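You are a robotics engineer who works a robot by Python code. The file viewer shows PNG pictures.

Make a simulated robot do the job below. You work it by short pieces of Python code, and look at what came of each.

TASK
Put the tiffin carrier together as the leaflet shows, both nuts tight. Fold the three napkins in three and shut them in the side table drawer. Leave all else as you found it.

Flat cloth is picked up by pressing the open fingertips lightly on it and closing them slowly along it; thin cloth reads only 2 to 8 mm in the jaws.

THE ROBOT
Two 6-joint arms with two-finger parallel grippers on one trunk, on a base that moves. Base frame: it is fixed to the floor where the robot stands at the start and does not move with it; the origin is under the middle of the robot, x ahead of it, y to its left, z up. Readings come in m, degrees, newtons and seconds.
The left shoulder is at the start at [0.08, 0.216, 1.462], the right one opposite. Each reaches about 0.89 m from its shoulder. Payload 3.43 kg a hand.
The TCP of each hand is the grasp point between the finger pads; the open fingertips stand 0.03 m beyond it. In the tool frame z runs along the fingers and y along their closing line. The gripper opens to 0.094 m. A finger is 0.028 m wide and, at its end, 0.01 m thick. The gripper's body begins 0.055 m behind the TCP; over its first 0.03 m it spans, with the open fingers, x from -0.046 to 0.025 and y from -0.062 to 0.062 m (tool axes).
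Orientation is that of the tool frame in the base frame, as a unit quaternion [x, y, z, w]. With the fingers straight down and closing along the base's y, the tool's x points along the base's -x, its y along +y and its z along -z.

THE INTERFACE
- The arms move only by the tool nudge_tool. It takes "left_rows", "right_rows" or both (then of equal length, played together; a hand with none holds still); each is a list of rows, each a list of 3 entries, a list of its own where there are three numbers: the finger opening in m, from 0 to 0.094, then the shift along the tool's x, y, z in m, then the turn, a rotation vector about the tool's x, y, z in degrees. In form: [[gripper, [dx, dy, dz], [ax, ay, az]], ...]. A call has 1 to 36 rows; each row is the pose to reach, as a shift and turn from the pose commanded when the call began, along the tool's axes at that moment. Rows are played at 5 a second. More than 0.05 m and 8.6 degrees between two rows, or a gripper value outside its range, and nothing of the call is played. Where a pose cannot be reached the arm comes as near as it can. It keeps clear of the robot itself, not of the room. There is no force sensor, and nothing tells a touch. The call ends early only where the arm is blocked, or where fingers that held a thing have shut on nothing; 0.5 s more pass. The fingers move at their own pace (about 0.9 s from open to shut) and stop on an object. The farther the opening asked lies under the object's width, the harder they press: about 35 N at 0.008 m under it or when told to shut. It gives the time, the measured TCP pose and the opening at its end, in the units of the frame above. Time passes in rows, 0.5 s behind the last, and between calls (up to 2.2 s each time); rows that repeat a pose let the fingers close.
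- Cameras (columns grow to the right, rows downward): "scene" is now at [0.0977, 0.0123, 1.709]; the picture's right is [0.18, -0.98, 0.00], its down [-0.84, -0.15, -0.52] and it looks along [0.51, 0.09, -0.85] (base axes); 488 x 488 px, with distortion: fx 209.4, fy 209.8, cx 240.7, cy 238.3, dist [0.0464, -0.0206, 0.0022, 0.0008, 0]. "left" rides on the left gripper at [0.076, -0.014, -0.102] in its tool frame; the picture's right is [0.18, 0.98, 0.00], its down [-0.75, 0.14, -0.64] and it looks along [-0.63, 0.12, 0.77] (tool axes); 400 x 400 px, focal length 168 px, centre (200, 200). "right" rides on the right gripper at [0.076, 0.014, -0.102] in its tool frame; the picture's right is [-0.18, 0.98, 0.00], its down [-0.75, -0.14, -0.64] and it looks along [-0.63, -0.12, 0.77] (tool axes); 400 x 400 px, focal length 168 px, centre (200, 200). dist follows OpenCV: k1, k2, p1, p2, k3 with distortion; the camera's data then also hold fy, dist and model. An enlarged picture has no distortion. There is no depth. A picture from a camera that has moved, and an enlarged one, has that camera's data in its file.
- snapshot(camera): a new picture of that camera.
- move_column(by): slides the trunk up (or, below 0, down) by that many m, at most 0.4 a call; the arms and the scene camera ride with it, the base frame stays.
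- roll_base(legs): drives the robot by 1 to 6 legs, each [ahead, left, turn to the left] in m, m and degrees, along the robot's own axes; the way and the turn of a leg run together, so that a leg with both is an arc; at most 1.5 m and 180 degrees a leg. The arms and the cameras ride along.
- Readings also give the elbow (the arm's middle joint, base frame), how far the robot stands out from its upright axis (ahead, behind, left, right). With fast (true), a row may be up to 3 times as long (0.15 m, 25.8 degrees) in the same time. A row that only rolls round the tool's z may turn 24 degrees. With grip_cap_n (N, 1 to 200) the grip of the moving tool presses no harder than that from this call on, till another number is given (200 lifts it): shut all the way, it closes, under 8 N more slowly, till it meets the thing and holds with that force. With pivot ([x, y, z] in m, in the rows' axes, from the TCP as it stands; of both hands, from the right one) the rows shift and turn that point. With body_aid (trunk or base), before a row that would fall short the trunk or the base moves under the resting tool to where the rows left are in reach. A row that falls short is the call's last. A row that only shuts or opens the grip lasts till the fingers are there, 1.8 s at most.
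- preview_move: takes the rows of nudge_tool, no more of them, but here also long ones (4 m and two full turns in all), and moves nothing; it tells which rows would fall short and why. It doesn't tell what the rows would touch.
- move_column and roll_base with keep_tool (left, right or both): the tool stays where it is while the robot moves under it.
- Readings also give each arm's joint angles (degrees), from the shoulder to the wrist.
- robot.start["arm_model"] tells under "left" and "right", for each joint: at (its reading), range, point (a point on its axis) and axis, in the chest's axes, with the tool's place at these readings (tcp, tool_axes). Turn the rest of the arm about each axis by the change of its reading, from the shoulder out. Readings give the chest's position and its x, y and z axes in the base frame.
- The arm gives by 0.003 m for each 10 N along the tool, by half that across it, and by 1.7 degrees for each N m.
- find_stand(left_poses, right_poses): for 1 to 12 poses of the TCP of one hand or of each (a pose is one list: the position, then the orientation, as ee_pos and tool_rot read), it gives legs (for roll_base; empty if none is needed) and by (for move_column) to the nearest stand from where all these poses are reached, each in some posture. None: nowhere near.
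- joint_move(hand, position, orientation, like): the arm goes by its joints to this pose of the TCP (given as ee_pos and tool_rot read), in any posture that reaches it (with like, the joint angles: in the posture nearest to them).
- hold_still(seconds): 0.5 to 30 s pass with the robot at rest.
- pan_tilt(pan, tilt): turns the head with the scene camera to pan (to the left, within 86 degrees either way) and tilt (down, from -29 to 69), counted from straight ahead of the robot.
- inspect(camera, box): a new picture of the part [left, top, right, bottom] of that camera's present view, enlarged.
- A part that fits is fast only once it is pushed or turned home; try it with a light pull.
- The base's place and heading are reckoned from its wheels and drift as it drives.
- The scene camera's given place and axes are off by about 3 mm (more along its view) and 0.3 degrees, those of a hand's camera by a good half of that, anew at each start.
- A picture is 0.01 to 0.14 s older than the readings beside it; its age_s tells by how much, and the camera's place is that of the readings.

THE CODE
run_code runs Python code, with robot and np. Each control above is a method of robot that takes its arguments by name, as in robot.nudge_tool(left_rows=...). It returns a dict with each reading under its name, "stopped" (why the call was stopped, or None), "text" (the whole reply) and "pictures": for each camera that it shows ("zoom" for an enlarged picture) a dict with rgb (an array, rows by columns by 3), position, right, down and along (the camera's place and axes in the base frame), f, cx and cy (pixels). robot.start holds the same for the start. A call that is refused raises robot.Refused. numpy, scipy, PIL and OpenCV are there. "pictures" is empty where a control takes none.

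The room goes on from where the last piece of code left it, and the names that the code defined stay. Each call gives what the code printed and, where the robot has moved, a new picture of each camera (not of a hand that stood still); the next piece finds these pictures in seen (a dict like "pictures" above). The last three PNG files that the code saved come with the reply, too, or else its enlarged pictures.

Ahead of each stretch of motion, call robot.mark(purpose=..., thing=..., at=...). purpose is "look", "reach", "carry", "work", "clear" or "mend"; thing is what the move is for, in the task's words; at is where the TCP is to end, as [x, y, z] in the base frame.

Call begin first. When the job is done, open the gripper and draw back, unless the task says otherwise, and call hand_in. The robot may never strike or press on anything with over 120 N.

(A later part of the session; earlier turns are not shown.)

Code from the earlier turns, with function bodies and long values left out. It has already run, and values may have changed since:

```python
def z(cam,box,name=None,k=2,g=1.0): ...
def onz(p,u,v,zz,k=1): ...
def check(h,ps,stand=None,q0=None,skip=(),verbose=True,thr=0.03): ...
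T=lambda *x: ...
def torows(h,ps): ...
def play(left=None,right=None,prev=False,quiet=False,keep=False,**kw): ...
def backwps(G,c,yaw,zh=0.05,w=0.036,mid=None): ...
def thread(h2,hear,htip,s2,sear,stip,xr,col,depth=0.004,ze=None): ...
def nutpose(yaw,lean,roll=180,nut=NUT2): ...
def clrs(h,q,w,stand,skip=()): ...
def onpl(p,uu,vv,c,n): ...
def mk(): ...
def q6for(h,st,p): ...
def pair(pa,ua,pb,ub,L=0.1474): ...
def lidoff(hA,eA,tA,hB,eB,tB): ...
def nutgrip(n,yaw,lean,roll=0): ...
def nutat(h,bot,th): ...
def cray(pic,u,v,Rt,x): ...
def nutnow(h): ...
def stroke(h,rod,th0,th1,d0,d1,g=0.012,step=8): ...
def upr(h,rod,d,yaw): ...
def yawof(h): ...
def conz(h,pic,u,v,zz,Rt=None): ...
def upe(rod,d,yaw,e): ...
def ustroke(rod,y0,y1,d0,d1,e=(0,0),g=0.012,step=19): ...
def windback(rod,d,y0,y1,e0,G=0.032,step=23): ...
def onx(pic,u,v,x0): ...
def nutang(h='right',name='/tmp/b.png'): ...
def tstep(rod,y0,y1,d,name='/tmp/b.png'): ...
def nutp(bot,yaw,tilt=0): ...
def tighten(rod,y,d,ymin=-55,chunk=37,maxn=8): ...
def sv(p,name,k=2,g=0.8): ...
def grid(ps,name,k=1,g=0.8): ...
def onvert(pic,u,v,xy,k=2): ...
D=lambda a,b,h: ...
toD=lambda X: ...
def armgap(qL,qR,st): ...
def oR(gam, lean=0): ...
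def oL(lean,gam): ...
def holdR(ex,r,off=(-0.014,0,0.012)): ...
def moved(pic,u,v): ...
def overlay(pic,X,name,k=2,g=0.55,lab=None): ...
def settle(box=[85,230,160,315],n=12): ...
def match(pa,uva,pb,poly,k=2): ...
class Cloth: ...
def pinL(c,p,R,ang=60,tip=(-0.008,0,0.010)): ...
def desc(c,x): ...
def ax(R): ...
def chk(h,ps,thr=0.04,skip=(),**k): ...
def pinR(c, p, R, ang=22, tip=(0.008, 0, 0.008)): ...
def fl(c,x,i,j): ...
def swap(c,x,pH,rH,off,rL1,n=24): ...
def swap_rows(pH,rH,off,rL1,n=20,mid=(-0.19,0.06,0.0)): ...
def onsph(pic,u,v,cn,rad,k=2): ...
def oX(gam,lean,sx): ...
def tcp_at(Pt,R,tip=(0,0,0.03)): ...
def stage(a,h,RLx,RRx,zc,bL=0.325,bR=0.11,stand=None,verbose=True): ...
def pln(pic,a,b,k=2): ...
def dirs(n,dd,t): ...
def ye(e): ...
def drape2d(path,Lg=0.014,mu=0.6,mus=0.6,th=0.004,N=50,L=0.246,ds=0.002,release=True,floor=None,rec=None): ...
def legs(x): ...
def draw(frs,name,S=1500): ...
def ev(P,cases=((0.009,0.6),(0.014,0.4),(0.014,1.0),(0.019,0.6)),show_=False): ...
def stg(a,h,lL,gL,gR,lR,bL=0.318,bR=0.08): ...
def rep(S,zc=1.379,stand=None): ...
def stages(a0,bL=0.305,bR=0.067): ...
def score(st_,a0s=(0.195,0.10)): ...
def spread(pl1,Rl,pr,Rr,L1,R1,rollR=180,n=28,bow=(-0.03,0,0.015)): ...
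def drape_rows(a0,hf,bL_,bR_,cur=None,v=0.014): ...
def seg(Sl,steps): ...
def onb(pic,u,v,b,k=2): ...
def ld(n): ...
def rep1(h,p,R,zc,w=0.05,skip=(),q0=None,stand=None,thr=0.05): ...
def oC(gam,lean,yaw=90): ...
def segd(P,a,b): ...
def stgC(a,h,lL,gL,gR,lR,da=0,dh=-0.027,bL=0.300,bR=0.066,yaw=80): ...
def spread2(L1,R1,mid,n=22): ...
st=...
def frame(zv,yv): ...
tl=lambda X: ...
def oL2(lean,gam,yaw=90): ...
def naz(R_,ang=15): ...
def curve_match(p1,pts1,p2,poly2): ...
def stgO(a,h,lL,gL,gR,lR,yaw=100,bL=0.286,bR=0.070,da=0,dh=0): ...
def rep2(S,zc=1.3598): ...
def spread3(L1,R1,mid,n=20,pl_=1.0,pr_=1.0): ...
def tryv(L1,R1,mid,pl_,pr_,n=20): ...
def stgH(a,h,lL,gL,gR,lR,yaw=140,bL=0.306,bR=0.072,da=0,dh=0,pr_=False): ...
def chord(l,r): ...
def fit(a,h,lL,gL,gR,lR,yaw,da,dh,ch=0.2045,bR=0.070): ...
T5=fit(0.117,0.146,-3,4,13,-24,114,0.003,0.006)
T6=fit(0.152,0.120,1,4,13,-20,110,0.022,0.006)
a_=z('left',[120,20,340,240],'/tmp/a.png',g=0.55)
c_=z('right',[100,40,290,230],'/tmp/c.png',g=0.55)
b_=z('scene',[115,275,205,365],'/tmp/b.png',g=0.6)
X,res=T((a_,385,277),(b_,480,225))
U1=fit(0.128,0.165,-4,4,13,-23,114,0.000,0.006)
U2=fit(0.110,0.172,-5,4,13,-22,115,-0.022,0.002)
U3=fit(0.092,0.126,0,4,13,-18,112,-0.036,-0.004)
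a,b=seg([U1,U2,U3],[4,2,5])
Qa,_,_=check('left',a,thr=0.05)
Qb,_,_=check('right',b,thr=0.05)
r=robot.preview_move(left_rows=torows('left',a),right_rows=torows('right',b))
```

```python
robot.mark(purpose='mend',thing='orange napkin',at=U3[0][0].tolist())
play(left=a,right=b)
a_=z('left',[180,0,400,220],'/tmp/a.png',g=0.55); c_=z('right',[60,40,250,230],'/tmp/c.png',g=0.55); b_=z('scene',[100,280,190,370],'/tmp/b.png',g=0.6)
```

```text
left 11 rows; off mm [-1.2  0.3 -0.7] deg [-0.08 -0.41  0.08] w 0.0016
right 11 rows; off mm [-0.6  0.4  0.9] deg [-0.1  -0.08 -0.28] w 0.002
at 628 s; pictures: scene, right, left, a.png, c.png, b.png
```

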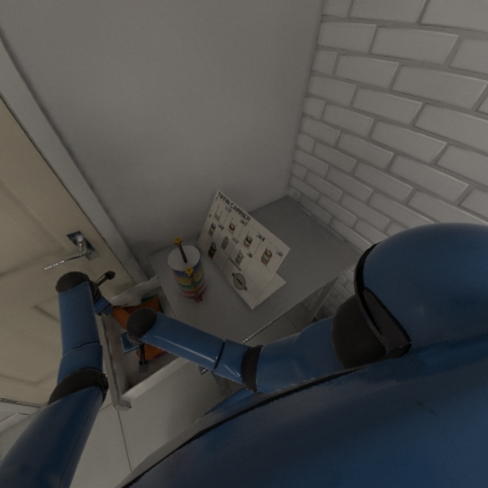

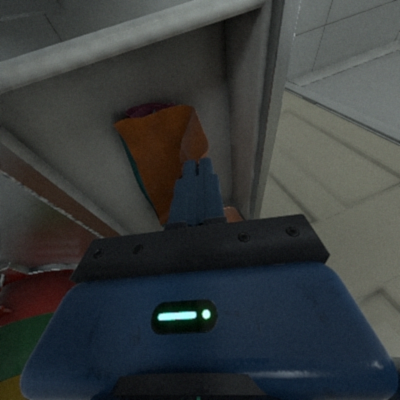

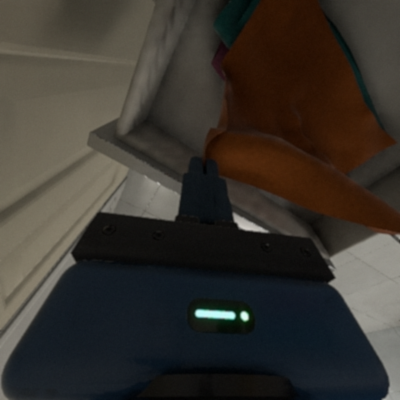

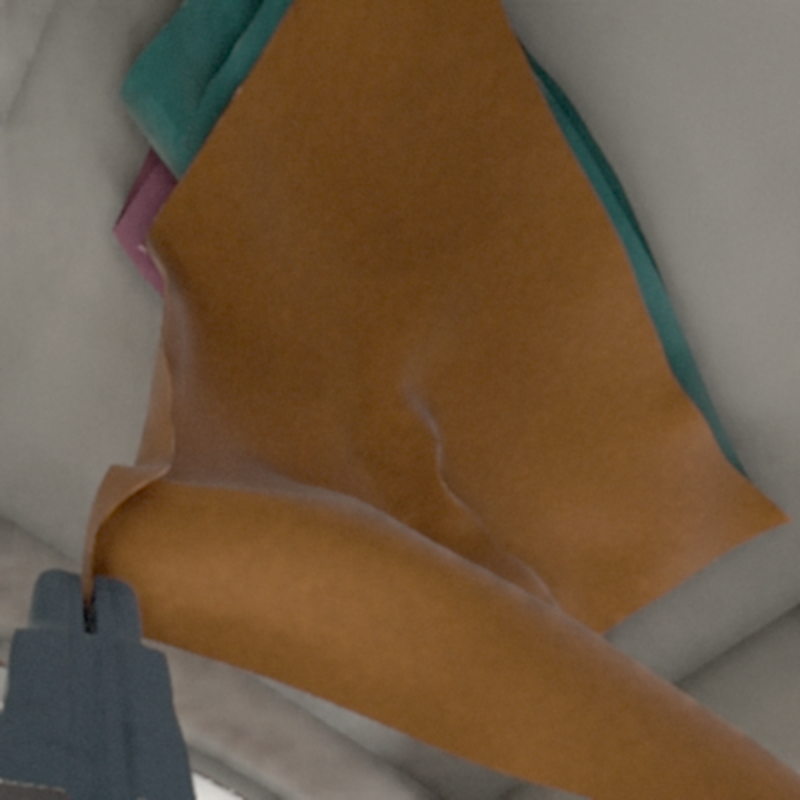

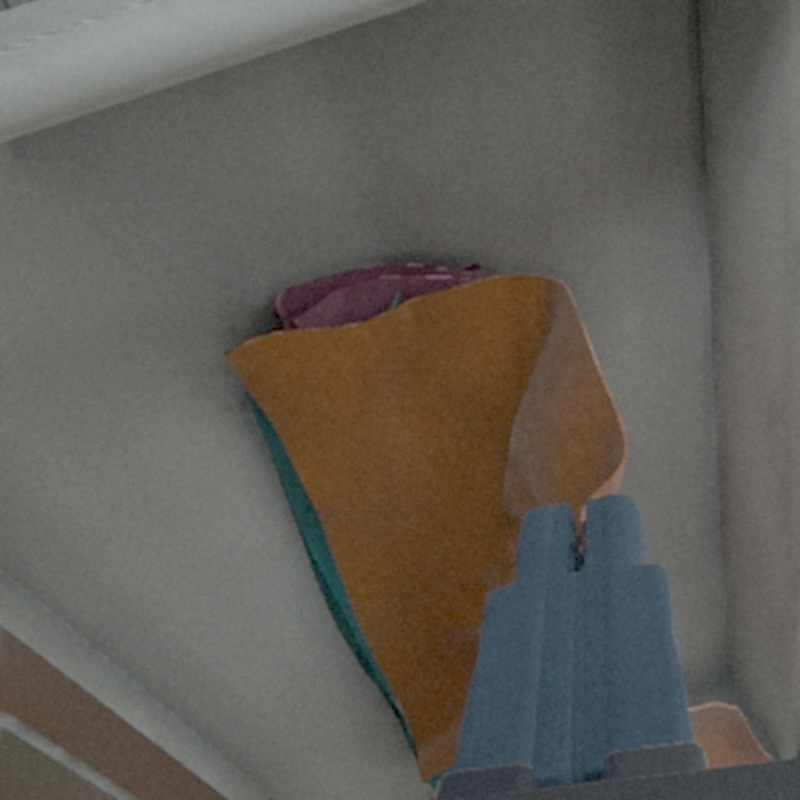

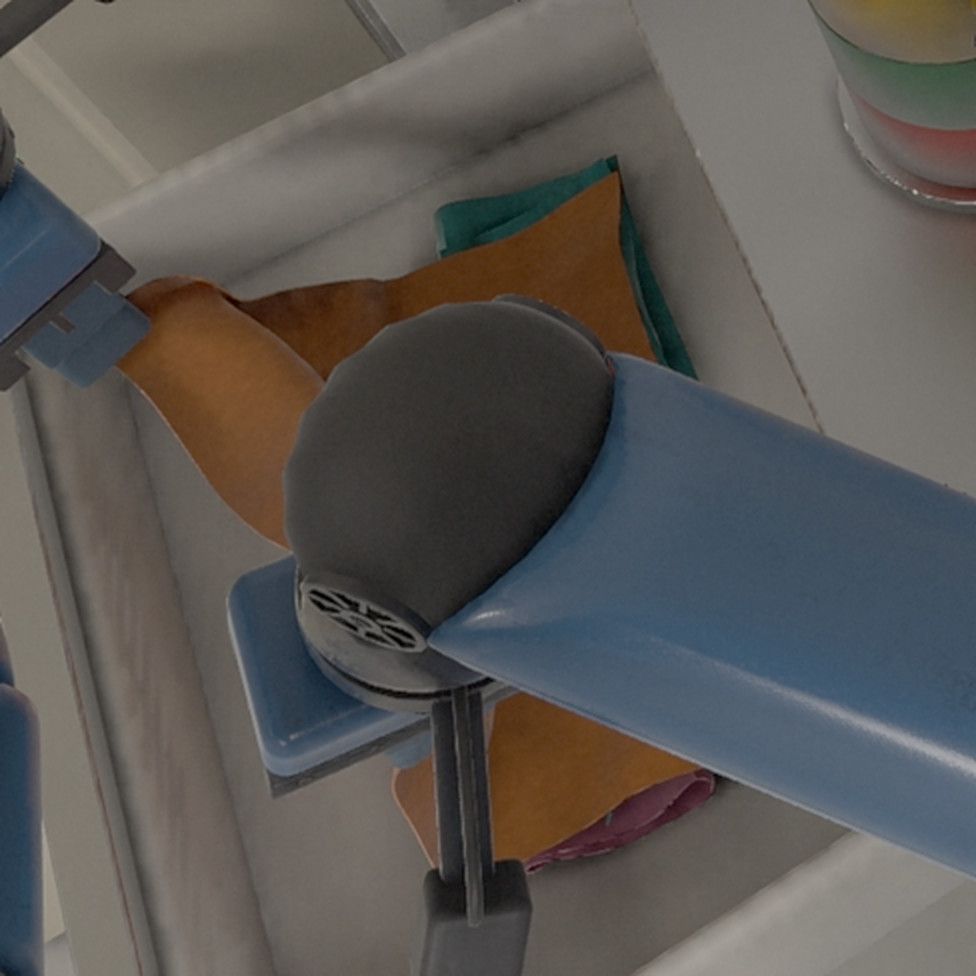

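```python
X,res=T((a_,790,518),(c_,225,355)); print('K2',toD(X).round(3),res)
X,res=T((a_,148,240),(b_,388,280)); print('far contact',toD(X).round(3),res)
for hh in (0.02,0.03,0.04): print(hh,'far',toD(onz(a_,148,240,0.7+hh,2)).round(3),'K1',toD(onz(b_,617,172,0.7+hh,2)).round(3),'near',[toD(onz(c_,u,v,0.7+hh,2)).round(3) for u,v in [(225,355),(400,305),(480,280),(530,275),(563,282)]],'mid',[toD(onz(a_,u,v,0.7+hh,2)).round(3) for u,v in [(405,385),(442,480),(555,600)]])
```

```text
K2 [0.166 0.063 0.024] [0.0009284958356350702, 0.0009284958356350953]
far contact [0.107 0.302 0.032] [0.0032404474675602553, 0.00324044746756026]
0.02 far [0.104 0.301 0.02 ] K1 [0.202 0.306 0.02 ] near [array([0.167, 0.065, 0.02 ]), array([0.114, 0.068, 0.02 ]), array([0.088, 0.069, 0.02 ]), array([0.072, 0.073, 0.02 ]), array([0.062, 0.079, 0.02 ])] mid [array([0.12 , 0.207, 0.02 ]), array([0.107, 0.172, 0.02 ]), array([0.101, 0.097, 0.02 ])]
0.03 far [0.104 0.301 0.03 ] K1 [0.202 0.3   0.03 ] near [array([0.165, 0.061, 0.03 ]), array([0.114, 0.064, 0.03 ]), array([0.089, 0.065, 0.03 ]), array([0.074, 0.069, 0.03 ]), array([0.064, 0.074, 0.03 ])] mid [array([0.119, 0.211, 0.03 ]), array([0.106, 0.178, 0.03 ]), array([0.101, 0.106, 0.03 ])]
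0.04 far [0.103 0.301 0.04 ] K1 [0.203 0.293 0.04 ] near [array([0.163, 0.057, 0.04 ]), array([0.114, 0.06 , 0.04 ]), array([0.09 , 0.061, 0.04 ]), array([0.076, 0.065, 0.04 ]), array([0.067, 0.07 , 0.04 ])] mid [array([0.118, 0.216, 0.04 ]), array([0.106, 0.183, 0.04 ]), array([0.101, 0.115, 0.04 ])]
at 628 s; pictures: none, as the robot has not moved
```

```python
V1=fit(0.098,0.125,0,4,13,-22,112,0.006,0.005)
V2=fit(0.140,0.102,3,4,13,-18,108,0.026,0.005)
a,b=seg([V1,V2],[4,4]); print([chord(l,r) for l,r in zip(a,b)])
Qa,_,_=check('left',a,thr=0.05);Qb,_,_=check('right',b,thr=0.05); print([armgap(x,y,st) for x,y in zip(Qa,Qb)])
robot.mark(purpose='work',thing='orange napkin',at=V2[0][0].tolist())
play(left=a,right=b)
a_=z('left',[120,20,340,240],'/tmp/a.png',g=0.55); c_=z('right',[100,40,290,230],'/tmp/c.png',g=0.55); b_=z('scene',[115,280,200,365],'/tmp/b.png',g=0.6)
```

```text
bL 0.301   chord 0.222 exitL [0.071 0.284 0.127] K0 [0.077 0.286 0.144] K3 [0.11  0.068 0.157]
bL 0.302   chord 0.222 exitL [0.132 0.287 0.102] K0 [0.137 0.288 0.12 ] K3 [0.15  0.068 0.135]
[0.204, 0.2036, 0.2038, 0.2045, 0.2043, 0.2043, 0.2043, 0.2045]
left 8 rows, ik err 0.0 q end [ -8.  40.   0.  44.   2. -79. 119.] min [ -8.  34.   0.  44.  -0. -88. 115.] max [  1.  40.   0.  58.   2. -79. 119.] step 3.0
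   near: {('hand', 'dfront'): (0.04, 0)}
right 8 rows, ik err 0.0 q end [-37.   9.   0.  93.   7. -81.  36.] min [-42.   9.   0.  91.   6. -83.  36.] max [-37.  13.   0.  93.   9. -80.  41.] step 1.0
   near: {}
[0.04, 0.039, 0.038, 0.038, 0.041, 0.044, 0.044, 0.044]
left 8 rows; off mm [-0.1 -0.3  0.1] deg [ 0.01 -0.04 -0.24] w 0.0016
right 8 rows; off mm [-0.3 -0.4 -0.6] deg [0.02 0.29 0.07] w 0.002
at 630 s; pictures: scene, right, left, a.png, c.png, b.png
```

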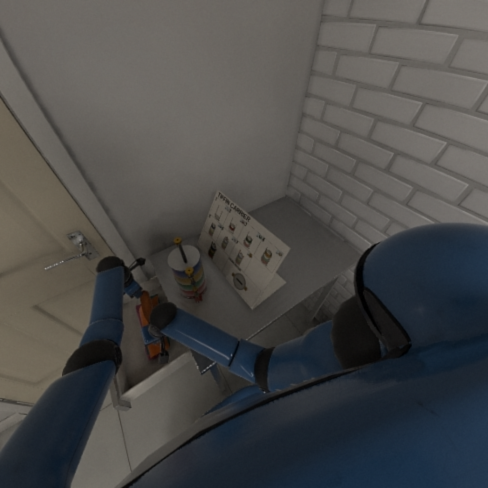

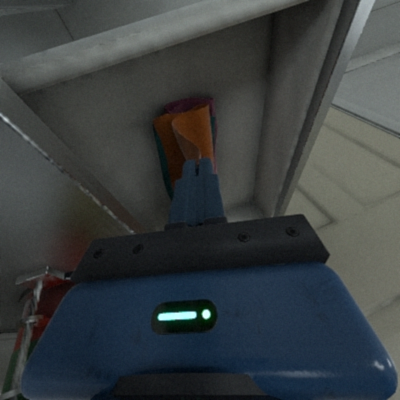

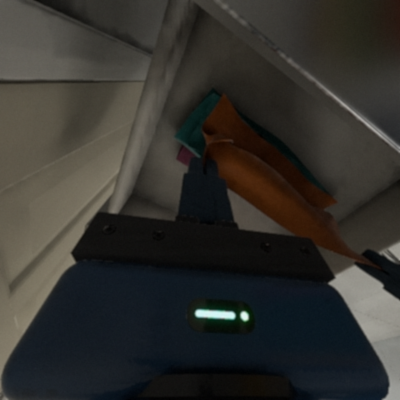

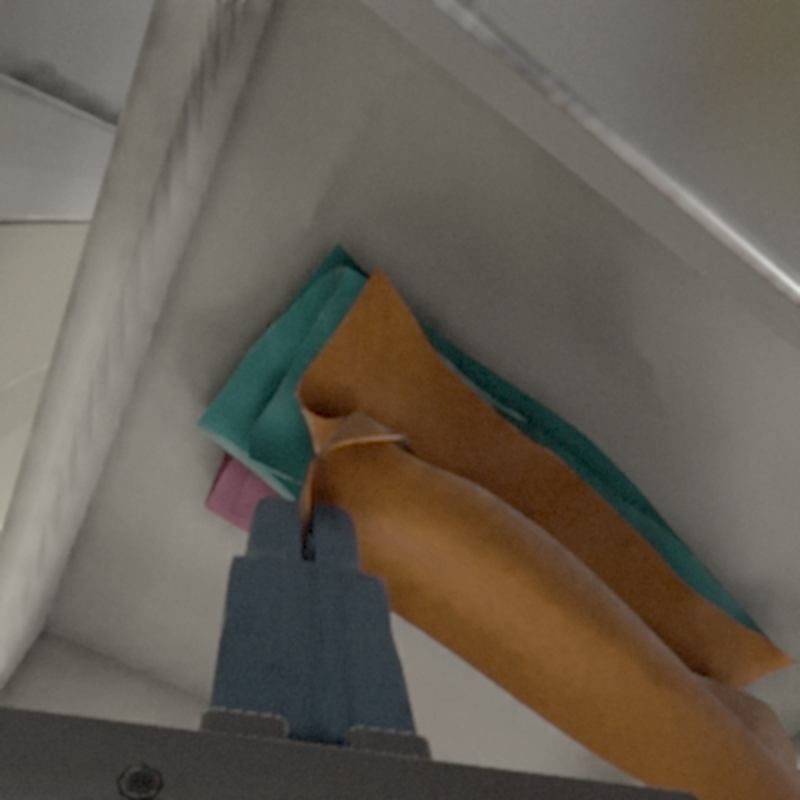

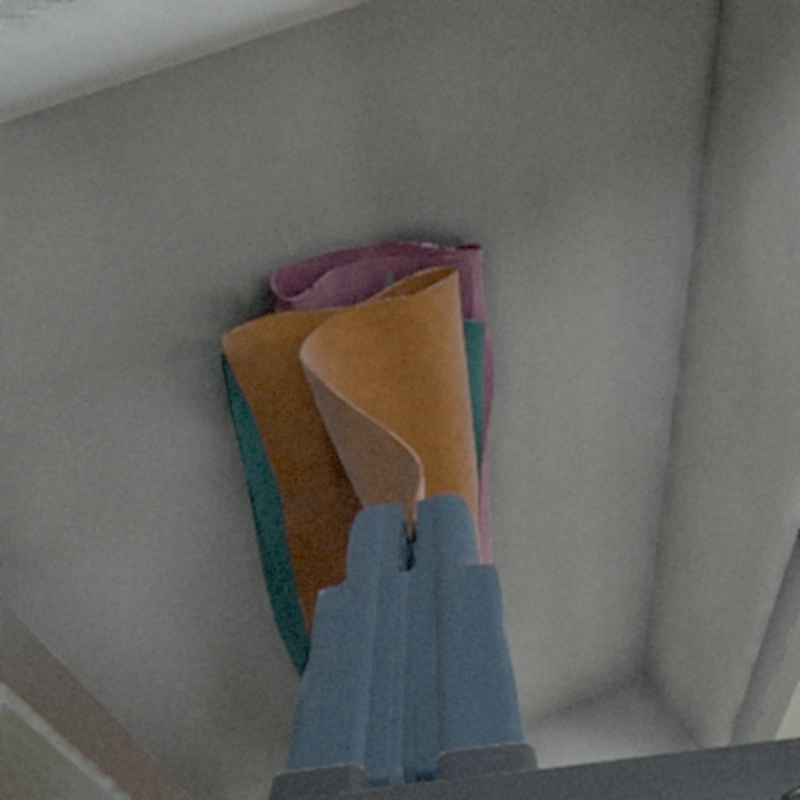

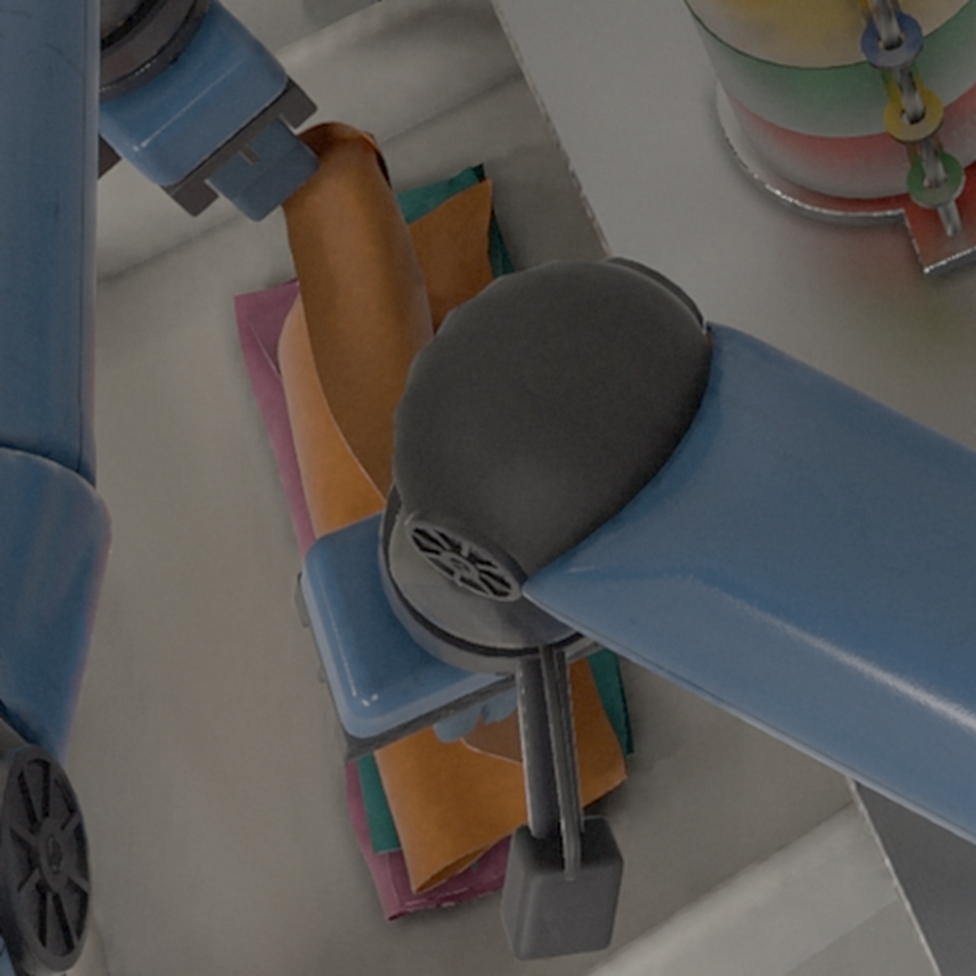

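```python
X,res=T((b_,417,891),(c_,456,268)); print('fold near',toD(X).round(3),res)
for hh in (0.02,0.03,0.04): print(hh,'far curl',toD(onz(a_,299,395,0.7+hh,2)).round(3),'K1',toD(onz(a_,378,268,0.7+hh,2)).round(3),'K2',toD(onz(c_,221,337,0.7+hh,2)).round(3),'line',[toD(onz(b_,u,v,0.7+hh,2)).round(3) for u,v in [(375,750),(315,535),(290,420),(279,350),(298,297)]])
a_=z('left',[165,85,255,175],'/tmp/a.png',g=0.5); b_=z('scene',[130,285,165,320],'/tmp/b.png',g=0.55)
```

```text
fold near [0.102 0.063 0.035] [0.0005189764084693423, 0.0005189764084692709]
0.02 far curl [0.157 0.299 0.02 ] K1 [0.2   0.296 0.02 ] K2 [0.168 0.064 0.02 ] line [array([0.101, 0.12 , 0.02 ]), array([0.105, 0.204, 0.02 ]), array([0.109, 0.251, 0.02 ]), array([0.114, 0.281, 0.02 ]), array([0.126, 0.298, 0.02 ])]
0.03 far curl [0.159 0.3   0.03 ] K1 [0.201 0.297 0.03 ] K2 [0.168 0.06  0.03 ] line [array([0.103, 0.115, 0.03 ]), array([0.107, 0.198, 0.03 ]), array([0.111, 0.245, 0.03 ]), array([0.115, 0.274, 0.03 ]), array([0.127, 0.292, 0.03 ])]
0.04 far curl [0.161 0.301 0.04 ] K1 [0.201 0.298 0.04 ] K2 [0.168 0.056 0.04 ] line [array([0.105, 0.111, 0.04 ]), array([0.108, 0.193, 0.04 ]), array([0.113, 0.239, 0.04 ]), array([0.117, 0.268, 0.04 ]), array([0.129, 0.285, 0.04 ])]
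at 630 s; pictures: a.png, b.png
```

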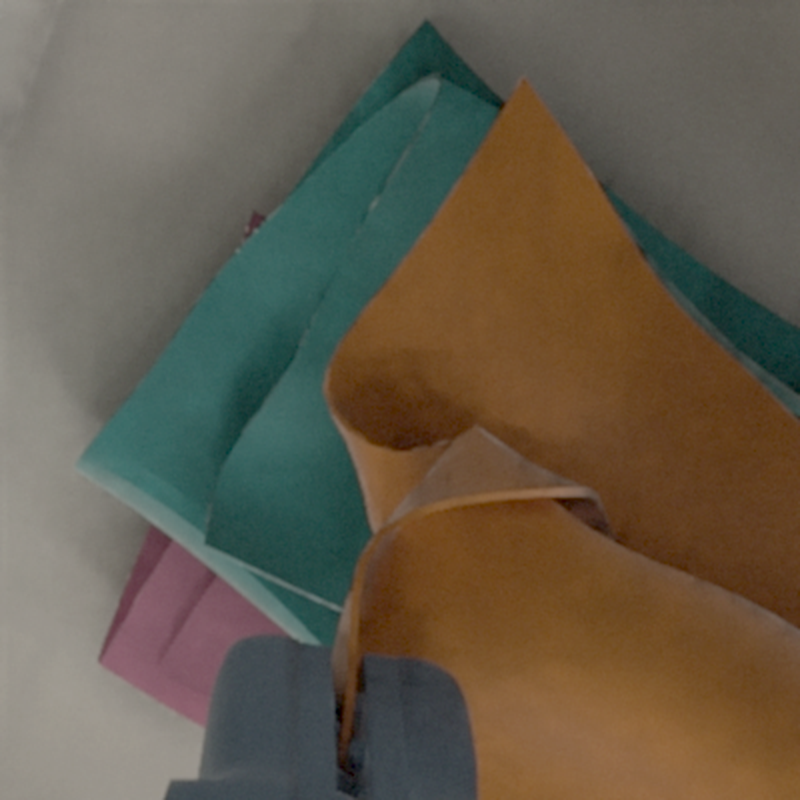

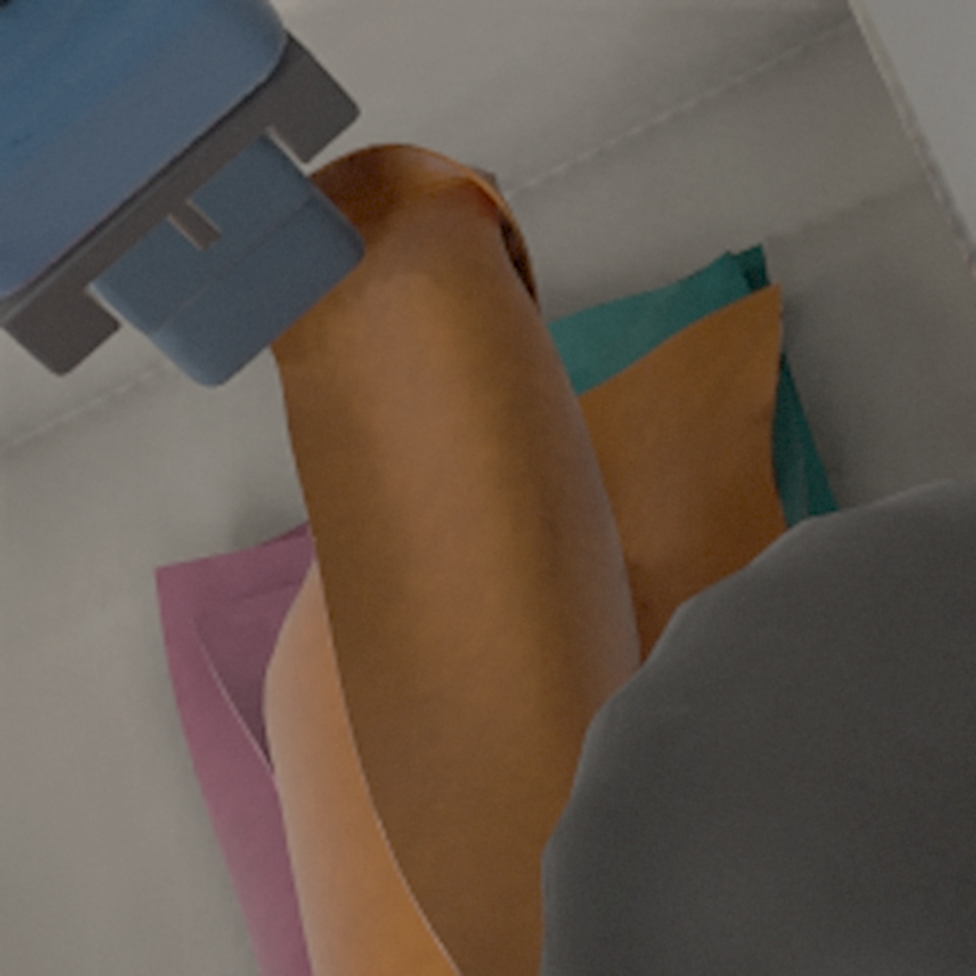

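```python
V3=fit(0.146,0.085,-6,4,13,-20,114,0.002,-0.008,bR=0.072)
a,b=seg([V3],[4]); print([chord(l,r) for l,r in zip(a,b)])
Qa,_,_=check('left',a,thr=0.05);Qb,_,_=check('right',b,thr=0.05); print([armgap(x,y,st) for x,y in zip(Qa,Qb)])
r=robot.preview_move(left_rows=torows('left',a),right_rows=torows('right',b)); print(r['text'])
if 'every row is in reach' in r['text']:
    robot.mark(purpose='work',thing='orange napkin',at=V3[0][0].tolist())
    play(left=a,right=b)
    a_=z('left',[140,20,300,180],'/tmp/a.png',g=0.5); c_=z('right',[100,40,290,230],'/tmp/c.png',g=0.55); b_=z('scene',[120,285,180,345],'/tmp/b.png',g=0.55)
```

```text
bL 0.302   chord 0.221 exitL [0.115 0.284 0.077] K0 [0.123 0.285 0.094] K3 [0.157 0.07  0.117]
[0.2042, 0.2041, 0.2042, 0.2045]
left 4 rows, ik err 0.0 q end [-10.  44.   0.  31.  -7. -73. 129.] min [-10.  41.   0.  31.  -7. -78. 121.] max [ -8.  44.   0.  42.  -0. -73. 129.] step 4.0
   near: {}
right 4 rows, ik err 0.0 q end [-36.   8.   0.  91.  10. -77.  34.] min [-37.   8.   0.  91.   8. -80.  34.] max [-36.   8.   0.  93.  10. -77.  35.] step 1.0
   near: {('hand', 'table'): (0.041, 3)}
[0.046, 0.047, 0.048, 0.051]
every row is in reach
left 4 rows; off mm [ 0.5  0.3 -0.7] deg [-0.01  0.31  0.04] w 0.0016
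right 4 rows; off mm [ 0.1  0.3 -0.2] deg [ 0.21 -0.54  0.11] w 0.002
at 632 s; pictures: scene, right, left, a.png, c.png, b.png
```

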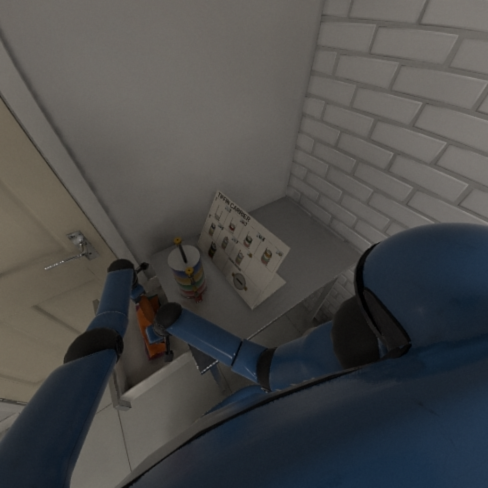

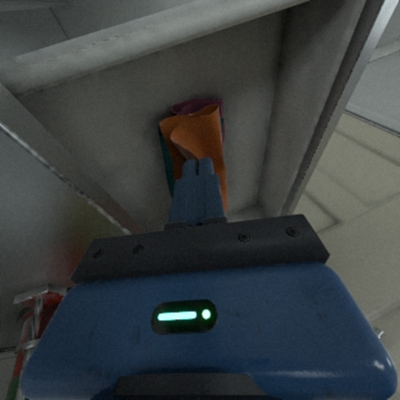

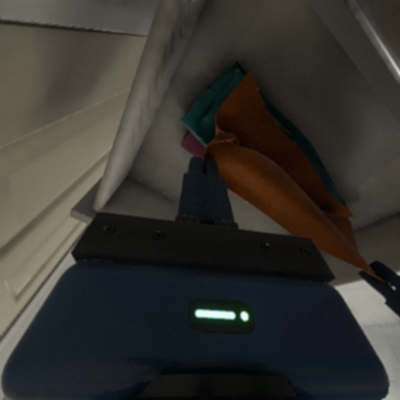

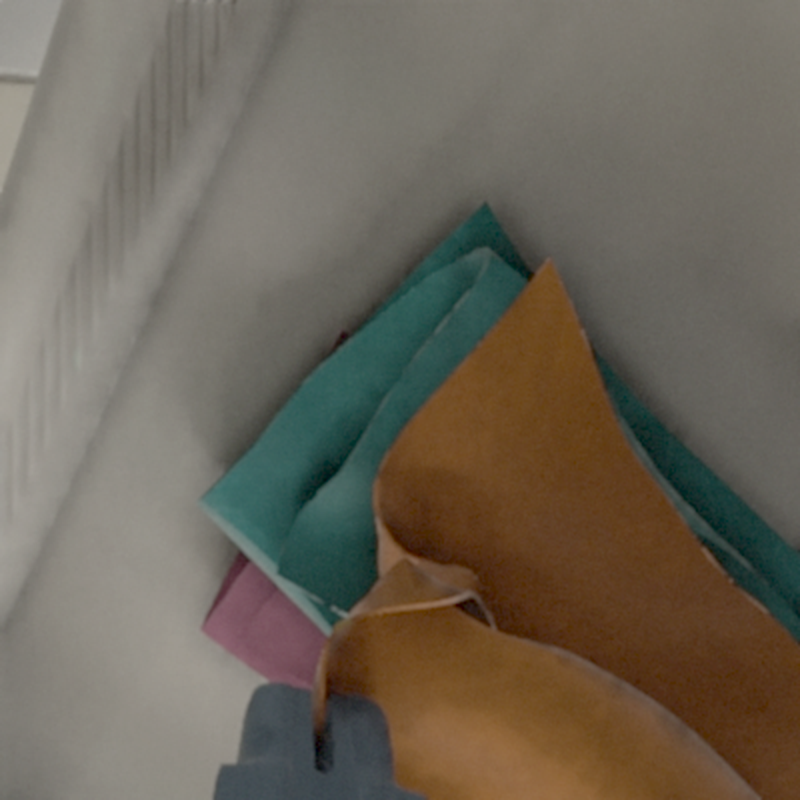

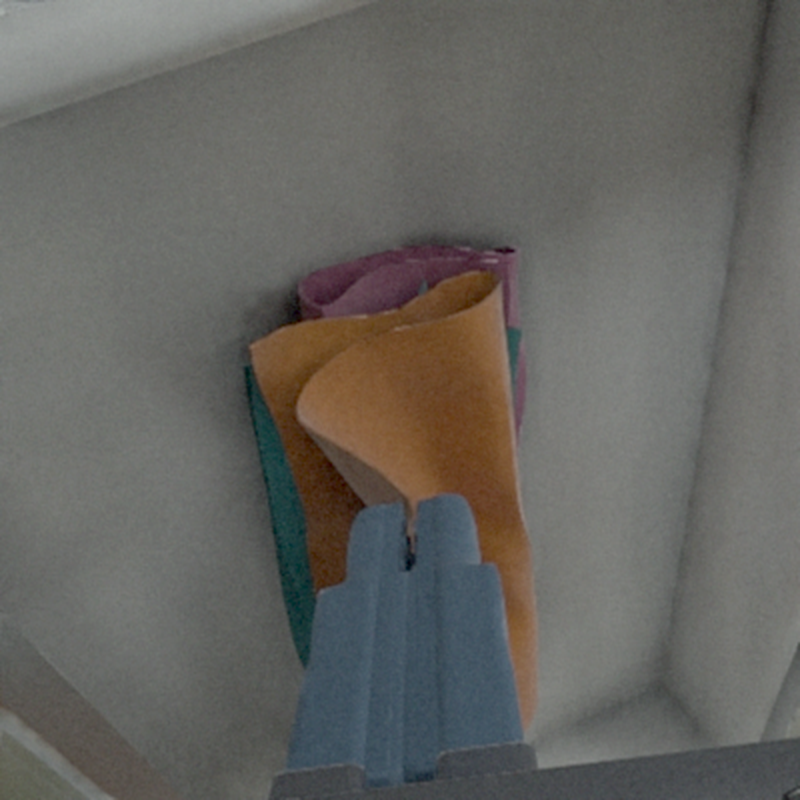

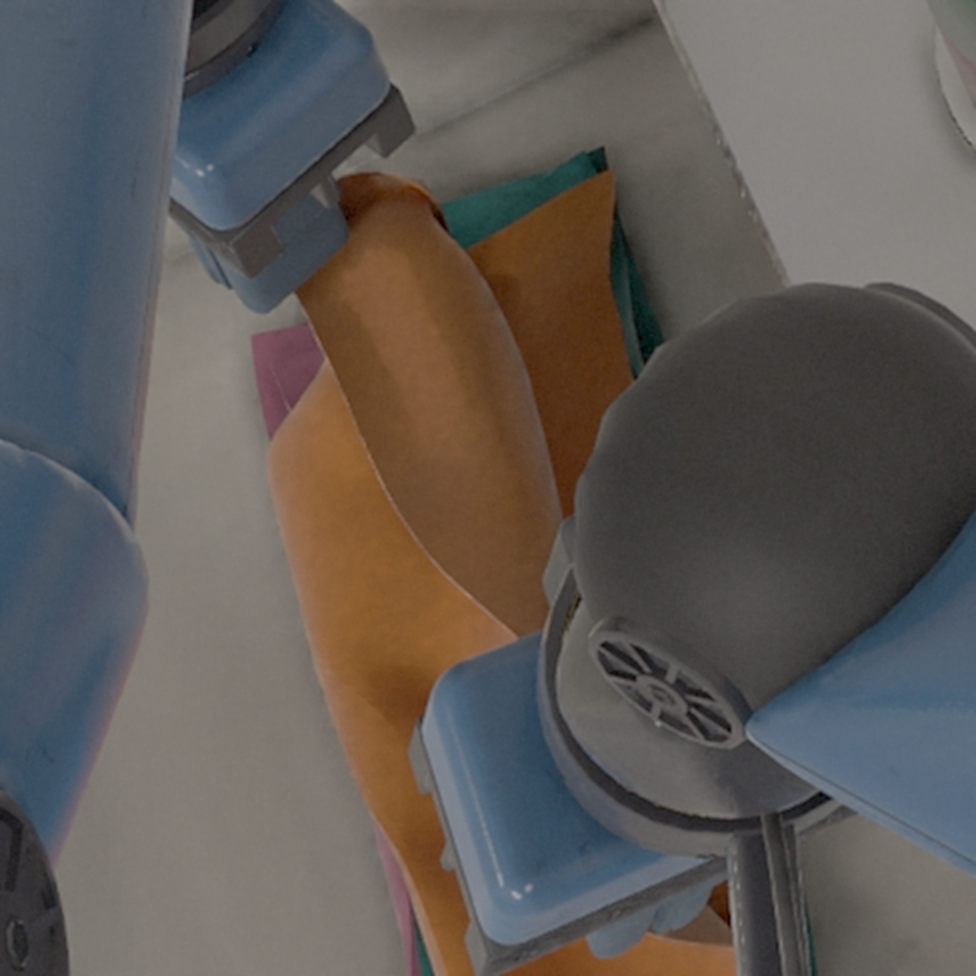

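```python
V4=fit(0.150,0.116,1,4,13,-20,112,0.028,0.012,bR=0.073)
a,b=seg([V4],[5]); print([chord(l,r) for l,r in zip(a,b)])
Qa,_,_=check('left',a,thr=0.05);Qb,_,_=check('right',b,thr=0.05); print([armgap(x,y,st) for x,y in zip(Qa,Qb)])
robot.mark(purpose='mend',thing='orange napkin',at=V4[0][0].tolist())
play(left=a,right=b)
a_=z('left',[155,80,265,190],'/tmp/a.png',g=0.5); c_=z('right',[100,40,290,230],'/tmp/c.png',g=0.55); b_=z('scene',[120,280,180,340],'/tmp/b.png',g=0.55)
```

```text
bL 0.309   chord 0.222 exitL [0.145 0.292 0.125] K0 [0.151 0.293 0.142] K3 [0.161 0.071 0.148]
[0.2041, 0.204, 0.204, 0.2042, 0.2046]
left 5 rows, ik err 0.0 q end [-10.  42.   0.  45.   0. -83. 125.] min [-10.  42.   0.  35.  -6. -83. 125.] max [-10.  43.   0.  45.   0. -75. 128.] step 3.0
   near: {}
right 5 rows, ik err 0.0 q end [-35.   8.   0.  96.  10. -83.  34.] min [-36.   8.   0.  92.   9. -83.  34.] max [-35.   8.   0.  96.  10. -78.  34.] step 1.0
   near: {('hand', 'table'): (0.047, 0)}
[0.047, 0.047, 0.047, 0.048, 0.049]
left 5 rows; off mm [-0.5 -0.3  0.6] deg [ 0.   -0.2   0.19] w 0.0016
right 5 rows; off mm [0.1 0.5 0.1] deg [-0.06  0.35  0.17] w 0.002
at 633 s; pictures: scene, right, left, a.png, c.png, b.png
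```

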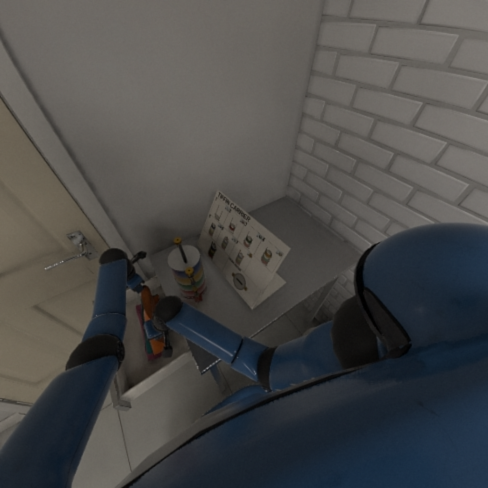

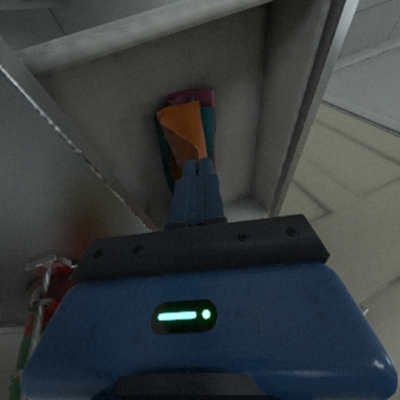

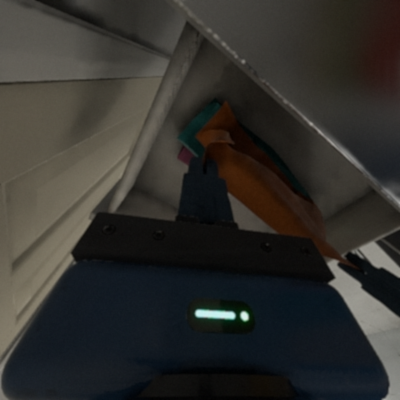

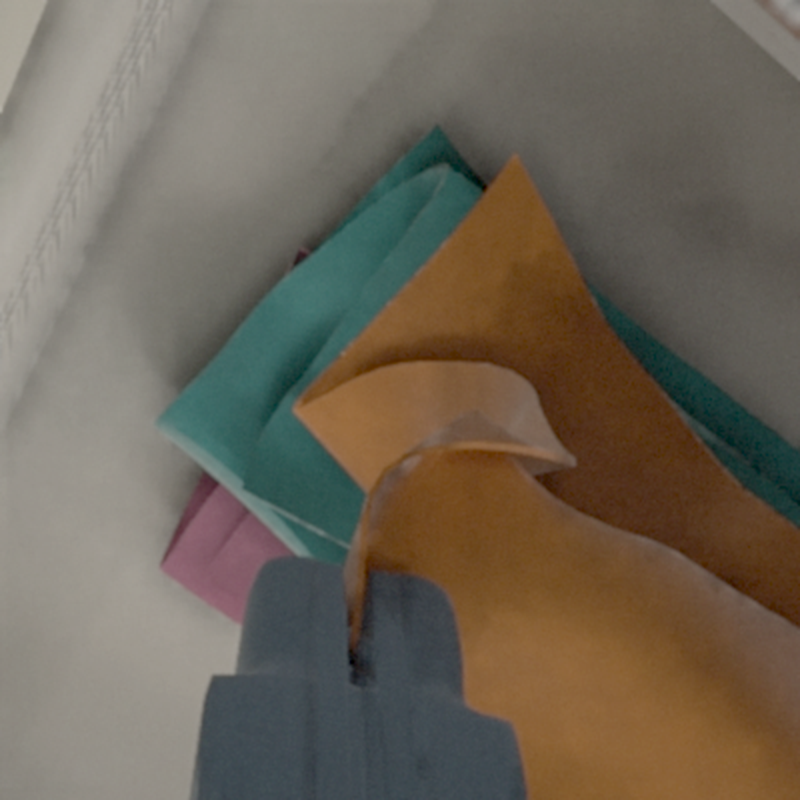

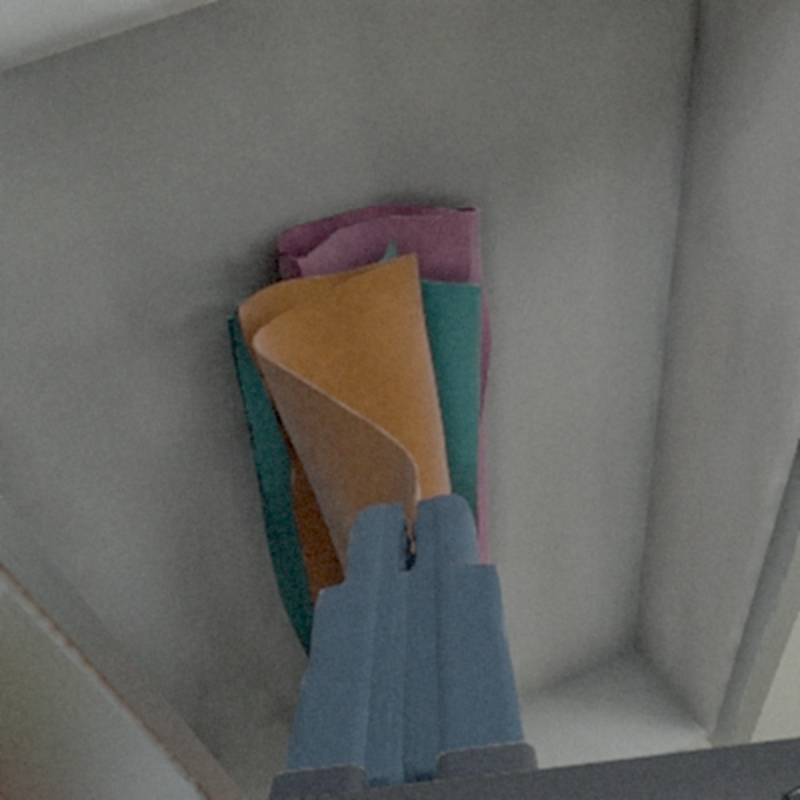

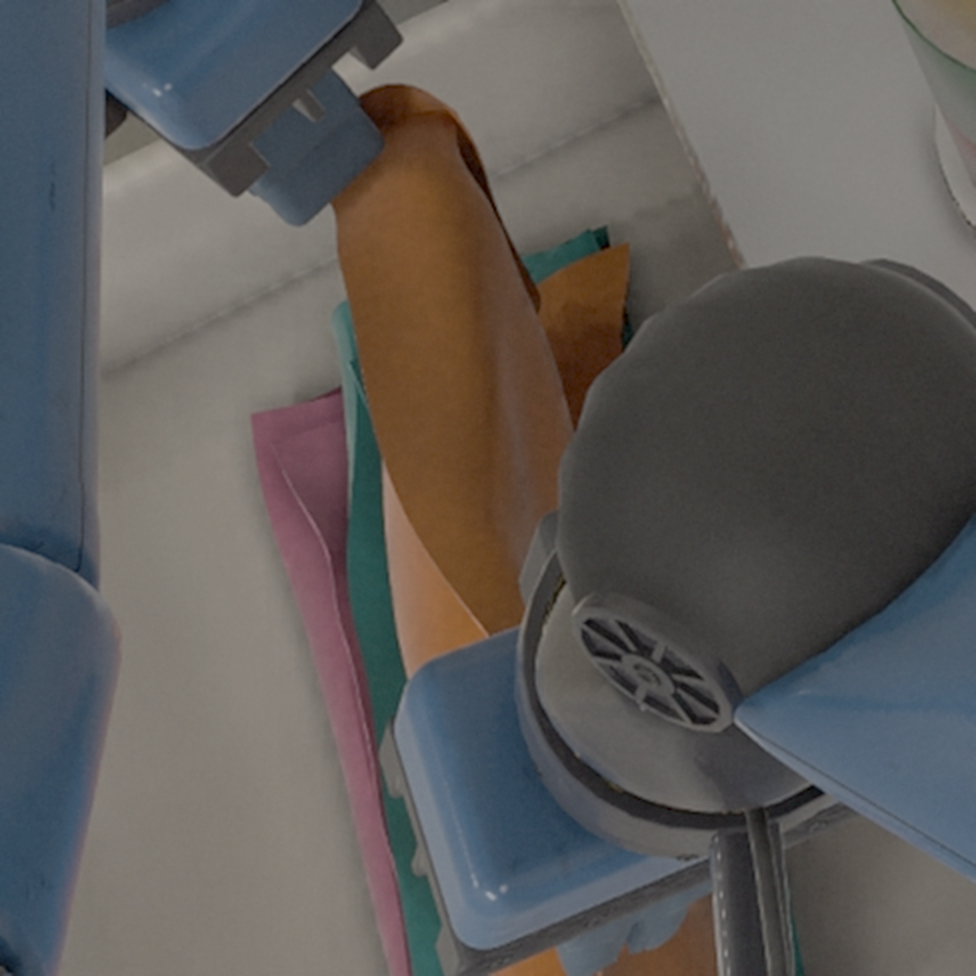

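```python
V5=fit(0.160,0.070,4,10,13,-12,110,0.026,0.008,bR=0.072)
V6=fit(0.135,0.052,18,12,13,8,102,0.030,0.012,bR=0.070)
V7=fit(0.122,0.050,24,12,13,15,98,0.030,0.014,bR=0.070)
rep2([V5,V6,V7])
a,b=seg([V5],[6]); print([chord(l,r) for l,r in zip(a,b)])
Qa,_,_=check('left',a,thr=0.05);Qb,_,_=check('right',b,thr=0.05); print([armgap(x,y,st) for x,y in zip(Qa,Qb)])
```

```text
bL 0.305   chord 0.222 exitL [0.152 0.289 0.071] K0 [0.158 0.289 0.089] K3 [0.167 0.07  0.103]
bL 0.298   chord 0.222 exitL [0.132 0.287 0.049] K0 [0.133 0.285 0.067] K3 [0.13  0.068 0.086]
bL 0.295   chord 0.222 exitL [0.12  0.287 0.046] K0 [0.12  0.284 0.064] K3 [0.113 0.068 0.083]
L [-10.  38.   0.  41.   2. -69. 124.] 0.0 R [-38.   9.   0.  88.   2. -80.  35.] 0.0 gap 0.027 {} {}
L [ -3.  34.   0.  43.  18. -64. 104.] 0.0 R [-49.  22.   0.  68. -15. -86.  45.] 0.0 gap -0.036 {} {}
L [  1.  34.   0.  40.  26. -63.  93.] 0.0 R [-52.  28.   0.  56. -20. -87.  48.] 0.0 gap -0.05 {} {}
[0.2039, 0.204, 0.2041, 0.2042, 0.2044, 0.2045]
left 6 rows, ik err 0.0 q end [-10.  38.   0.  42.   2. -69. 124.] min [-10.  38.   0.  42.   0. -81. 124.] max [-10.  41.   0.  45.   2. -69. 125.] step 2.0
   near: {}
right 6 rows, ik err 0.0 q end [-38.   9.   0.  88.   2. -80.  36.] min [-38.   8.   0.  88.   2. -82.  34.] max [-35.   9.   0.  95.   9. -80.  36.] step 2.0
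   near: {('hand', 'table'): (0.035, 5)}
[0.046, 0.042, 0.038, 0.034, 0.03, 0.027]
at 633 s; pictures: none, as the robot has not moved
```

```python
V5=fit(0.159,0.072,5,10,13,-15,110,0.027,0.006,bR=0.072)
a,b=seg([V5],[6]); print([chord(l,r) for l,r in zip(a,b)])
Qa,_,_=check('left',a,thr=0.05);Qb,_,_=check('right',b,thr=0.05); print([armgap(x,y,st) for x,y in zip(Qa,Qb)])
robot.mark(purpose='work',thing='orange napkin',at=V5[0][0].tolist())
play(left=a,right=b)
a_=z('left',[135,80,275,220],'/tmp/a.png',g=0.5); c_=z('right',[110,50,300,240],'/tmp/c.png',g=0.55); b_=z('scene',[120,285,195,360],'/tmp/b.png',g=0.55)
```

```text
bL 0.304   chord 0.222 exitL [0.153 0.289 0.071] K0 [0.158 0.288 0.088] K3 [0.167 0.07  0.105]
[0.2039, 0.204, 0.2041, 0.2042, 0.2044, 0.2046]
left 6 rows, ik err 0.0 q end [-10.  37.   0.  43.   3. -69. 123.] min [-10.  37.   0.  43.   1. -81. 123.] max [-10.  41.   0.  45.   3. -69. 125.] step 2.0
   near: {}
right 6 rows, ik err 0.0 q end [-36.   8.   0.  89.   5. -78.  34.] min [-36.   8.   0.  89.   5. -82.  34.] max [-35.   8.   0.  95.   9. -78.  34.] step 1.0
   near: {('hand', 'table'): (0.033, 5)}
[0.048, 0.047, 0.045, 0.043, 0.042, 0.04]
left 6 rows; off mm [ 0.   0.2 -0.4] deg [-0.14 -0.11  0.1 ] w 0.0016
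right 6 rows; off mm [ 0.4 -0.3  0. ] deg [-0.03 -0.15 -0.08] w 0.002
at 635 s; pictures: scene, right, left, a.png, c.png, b.png
```

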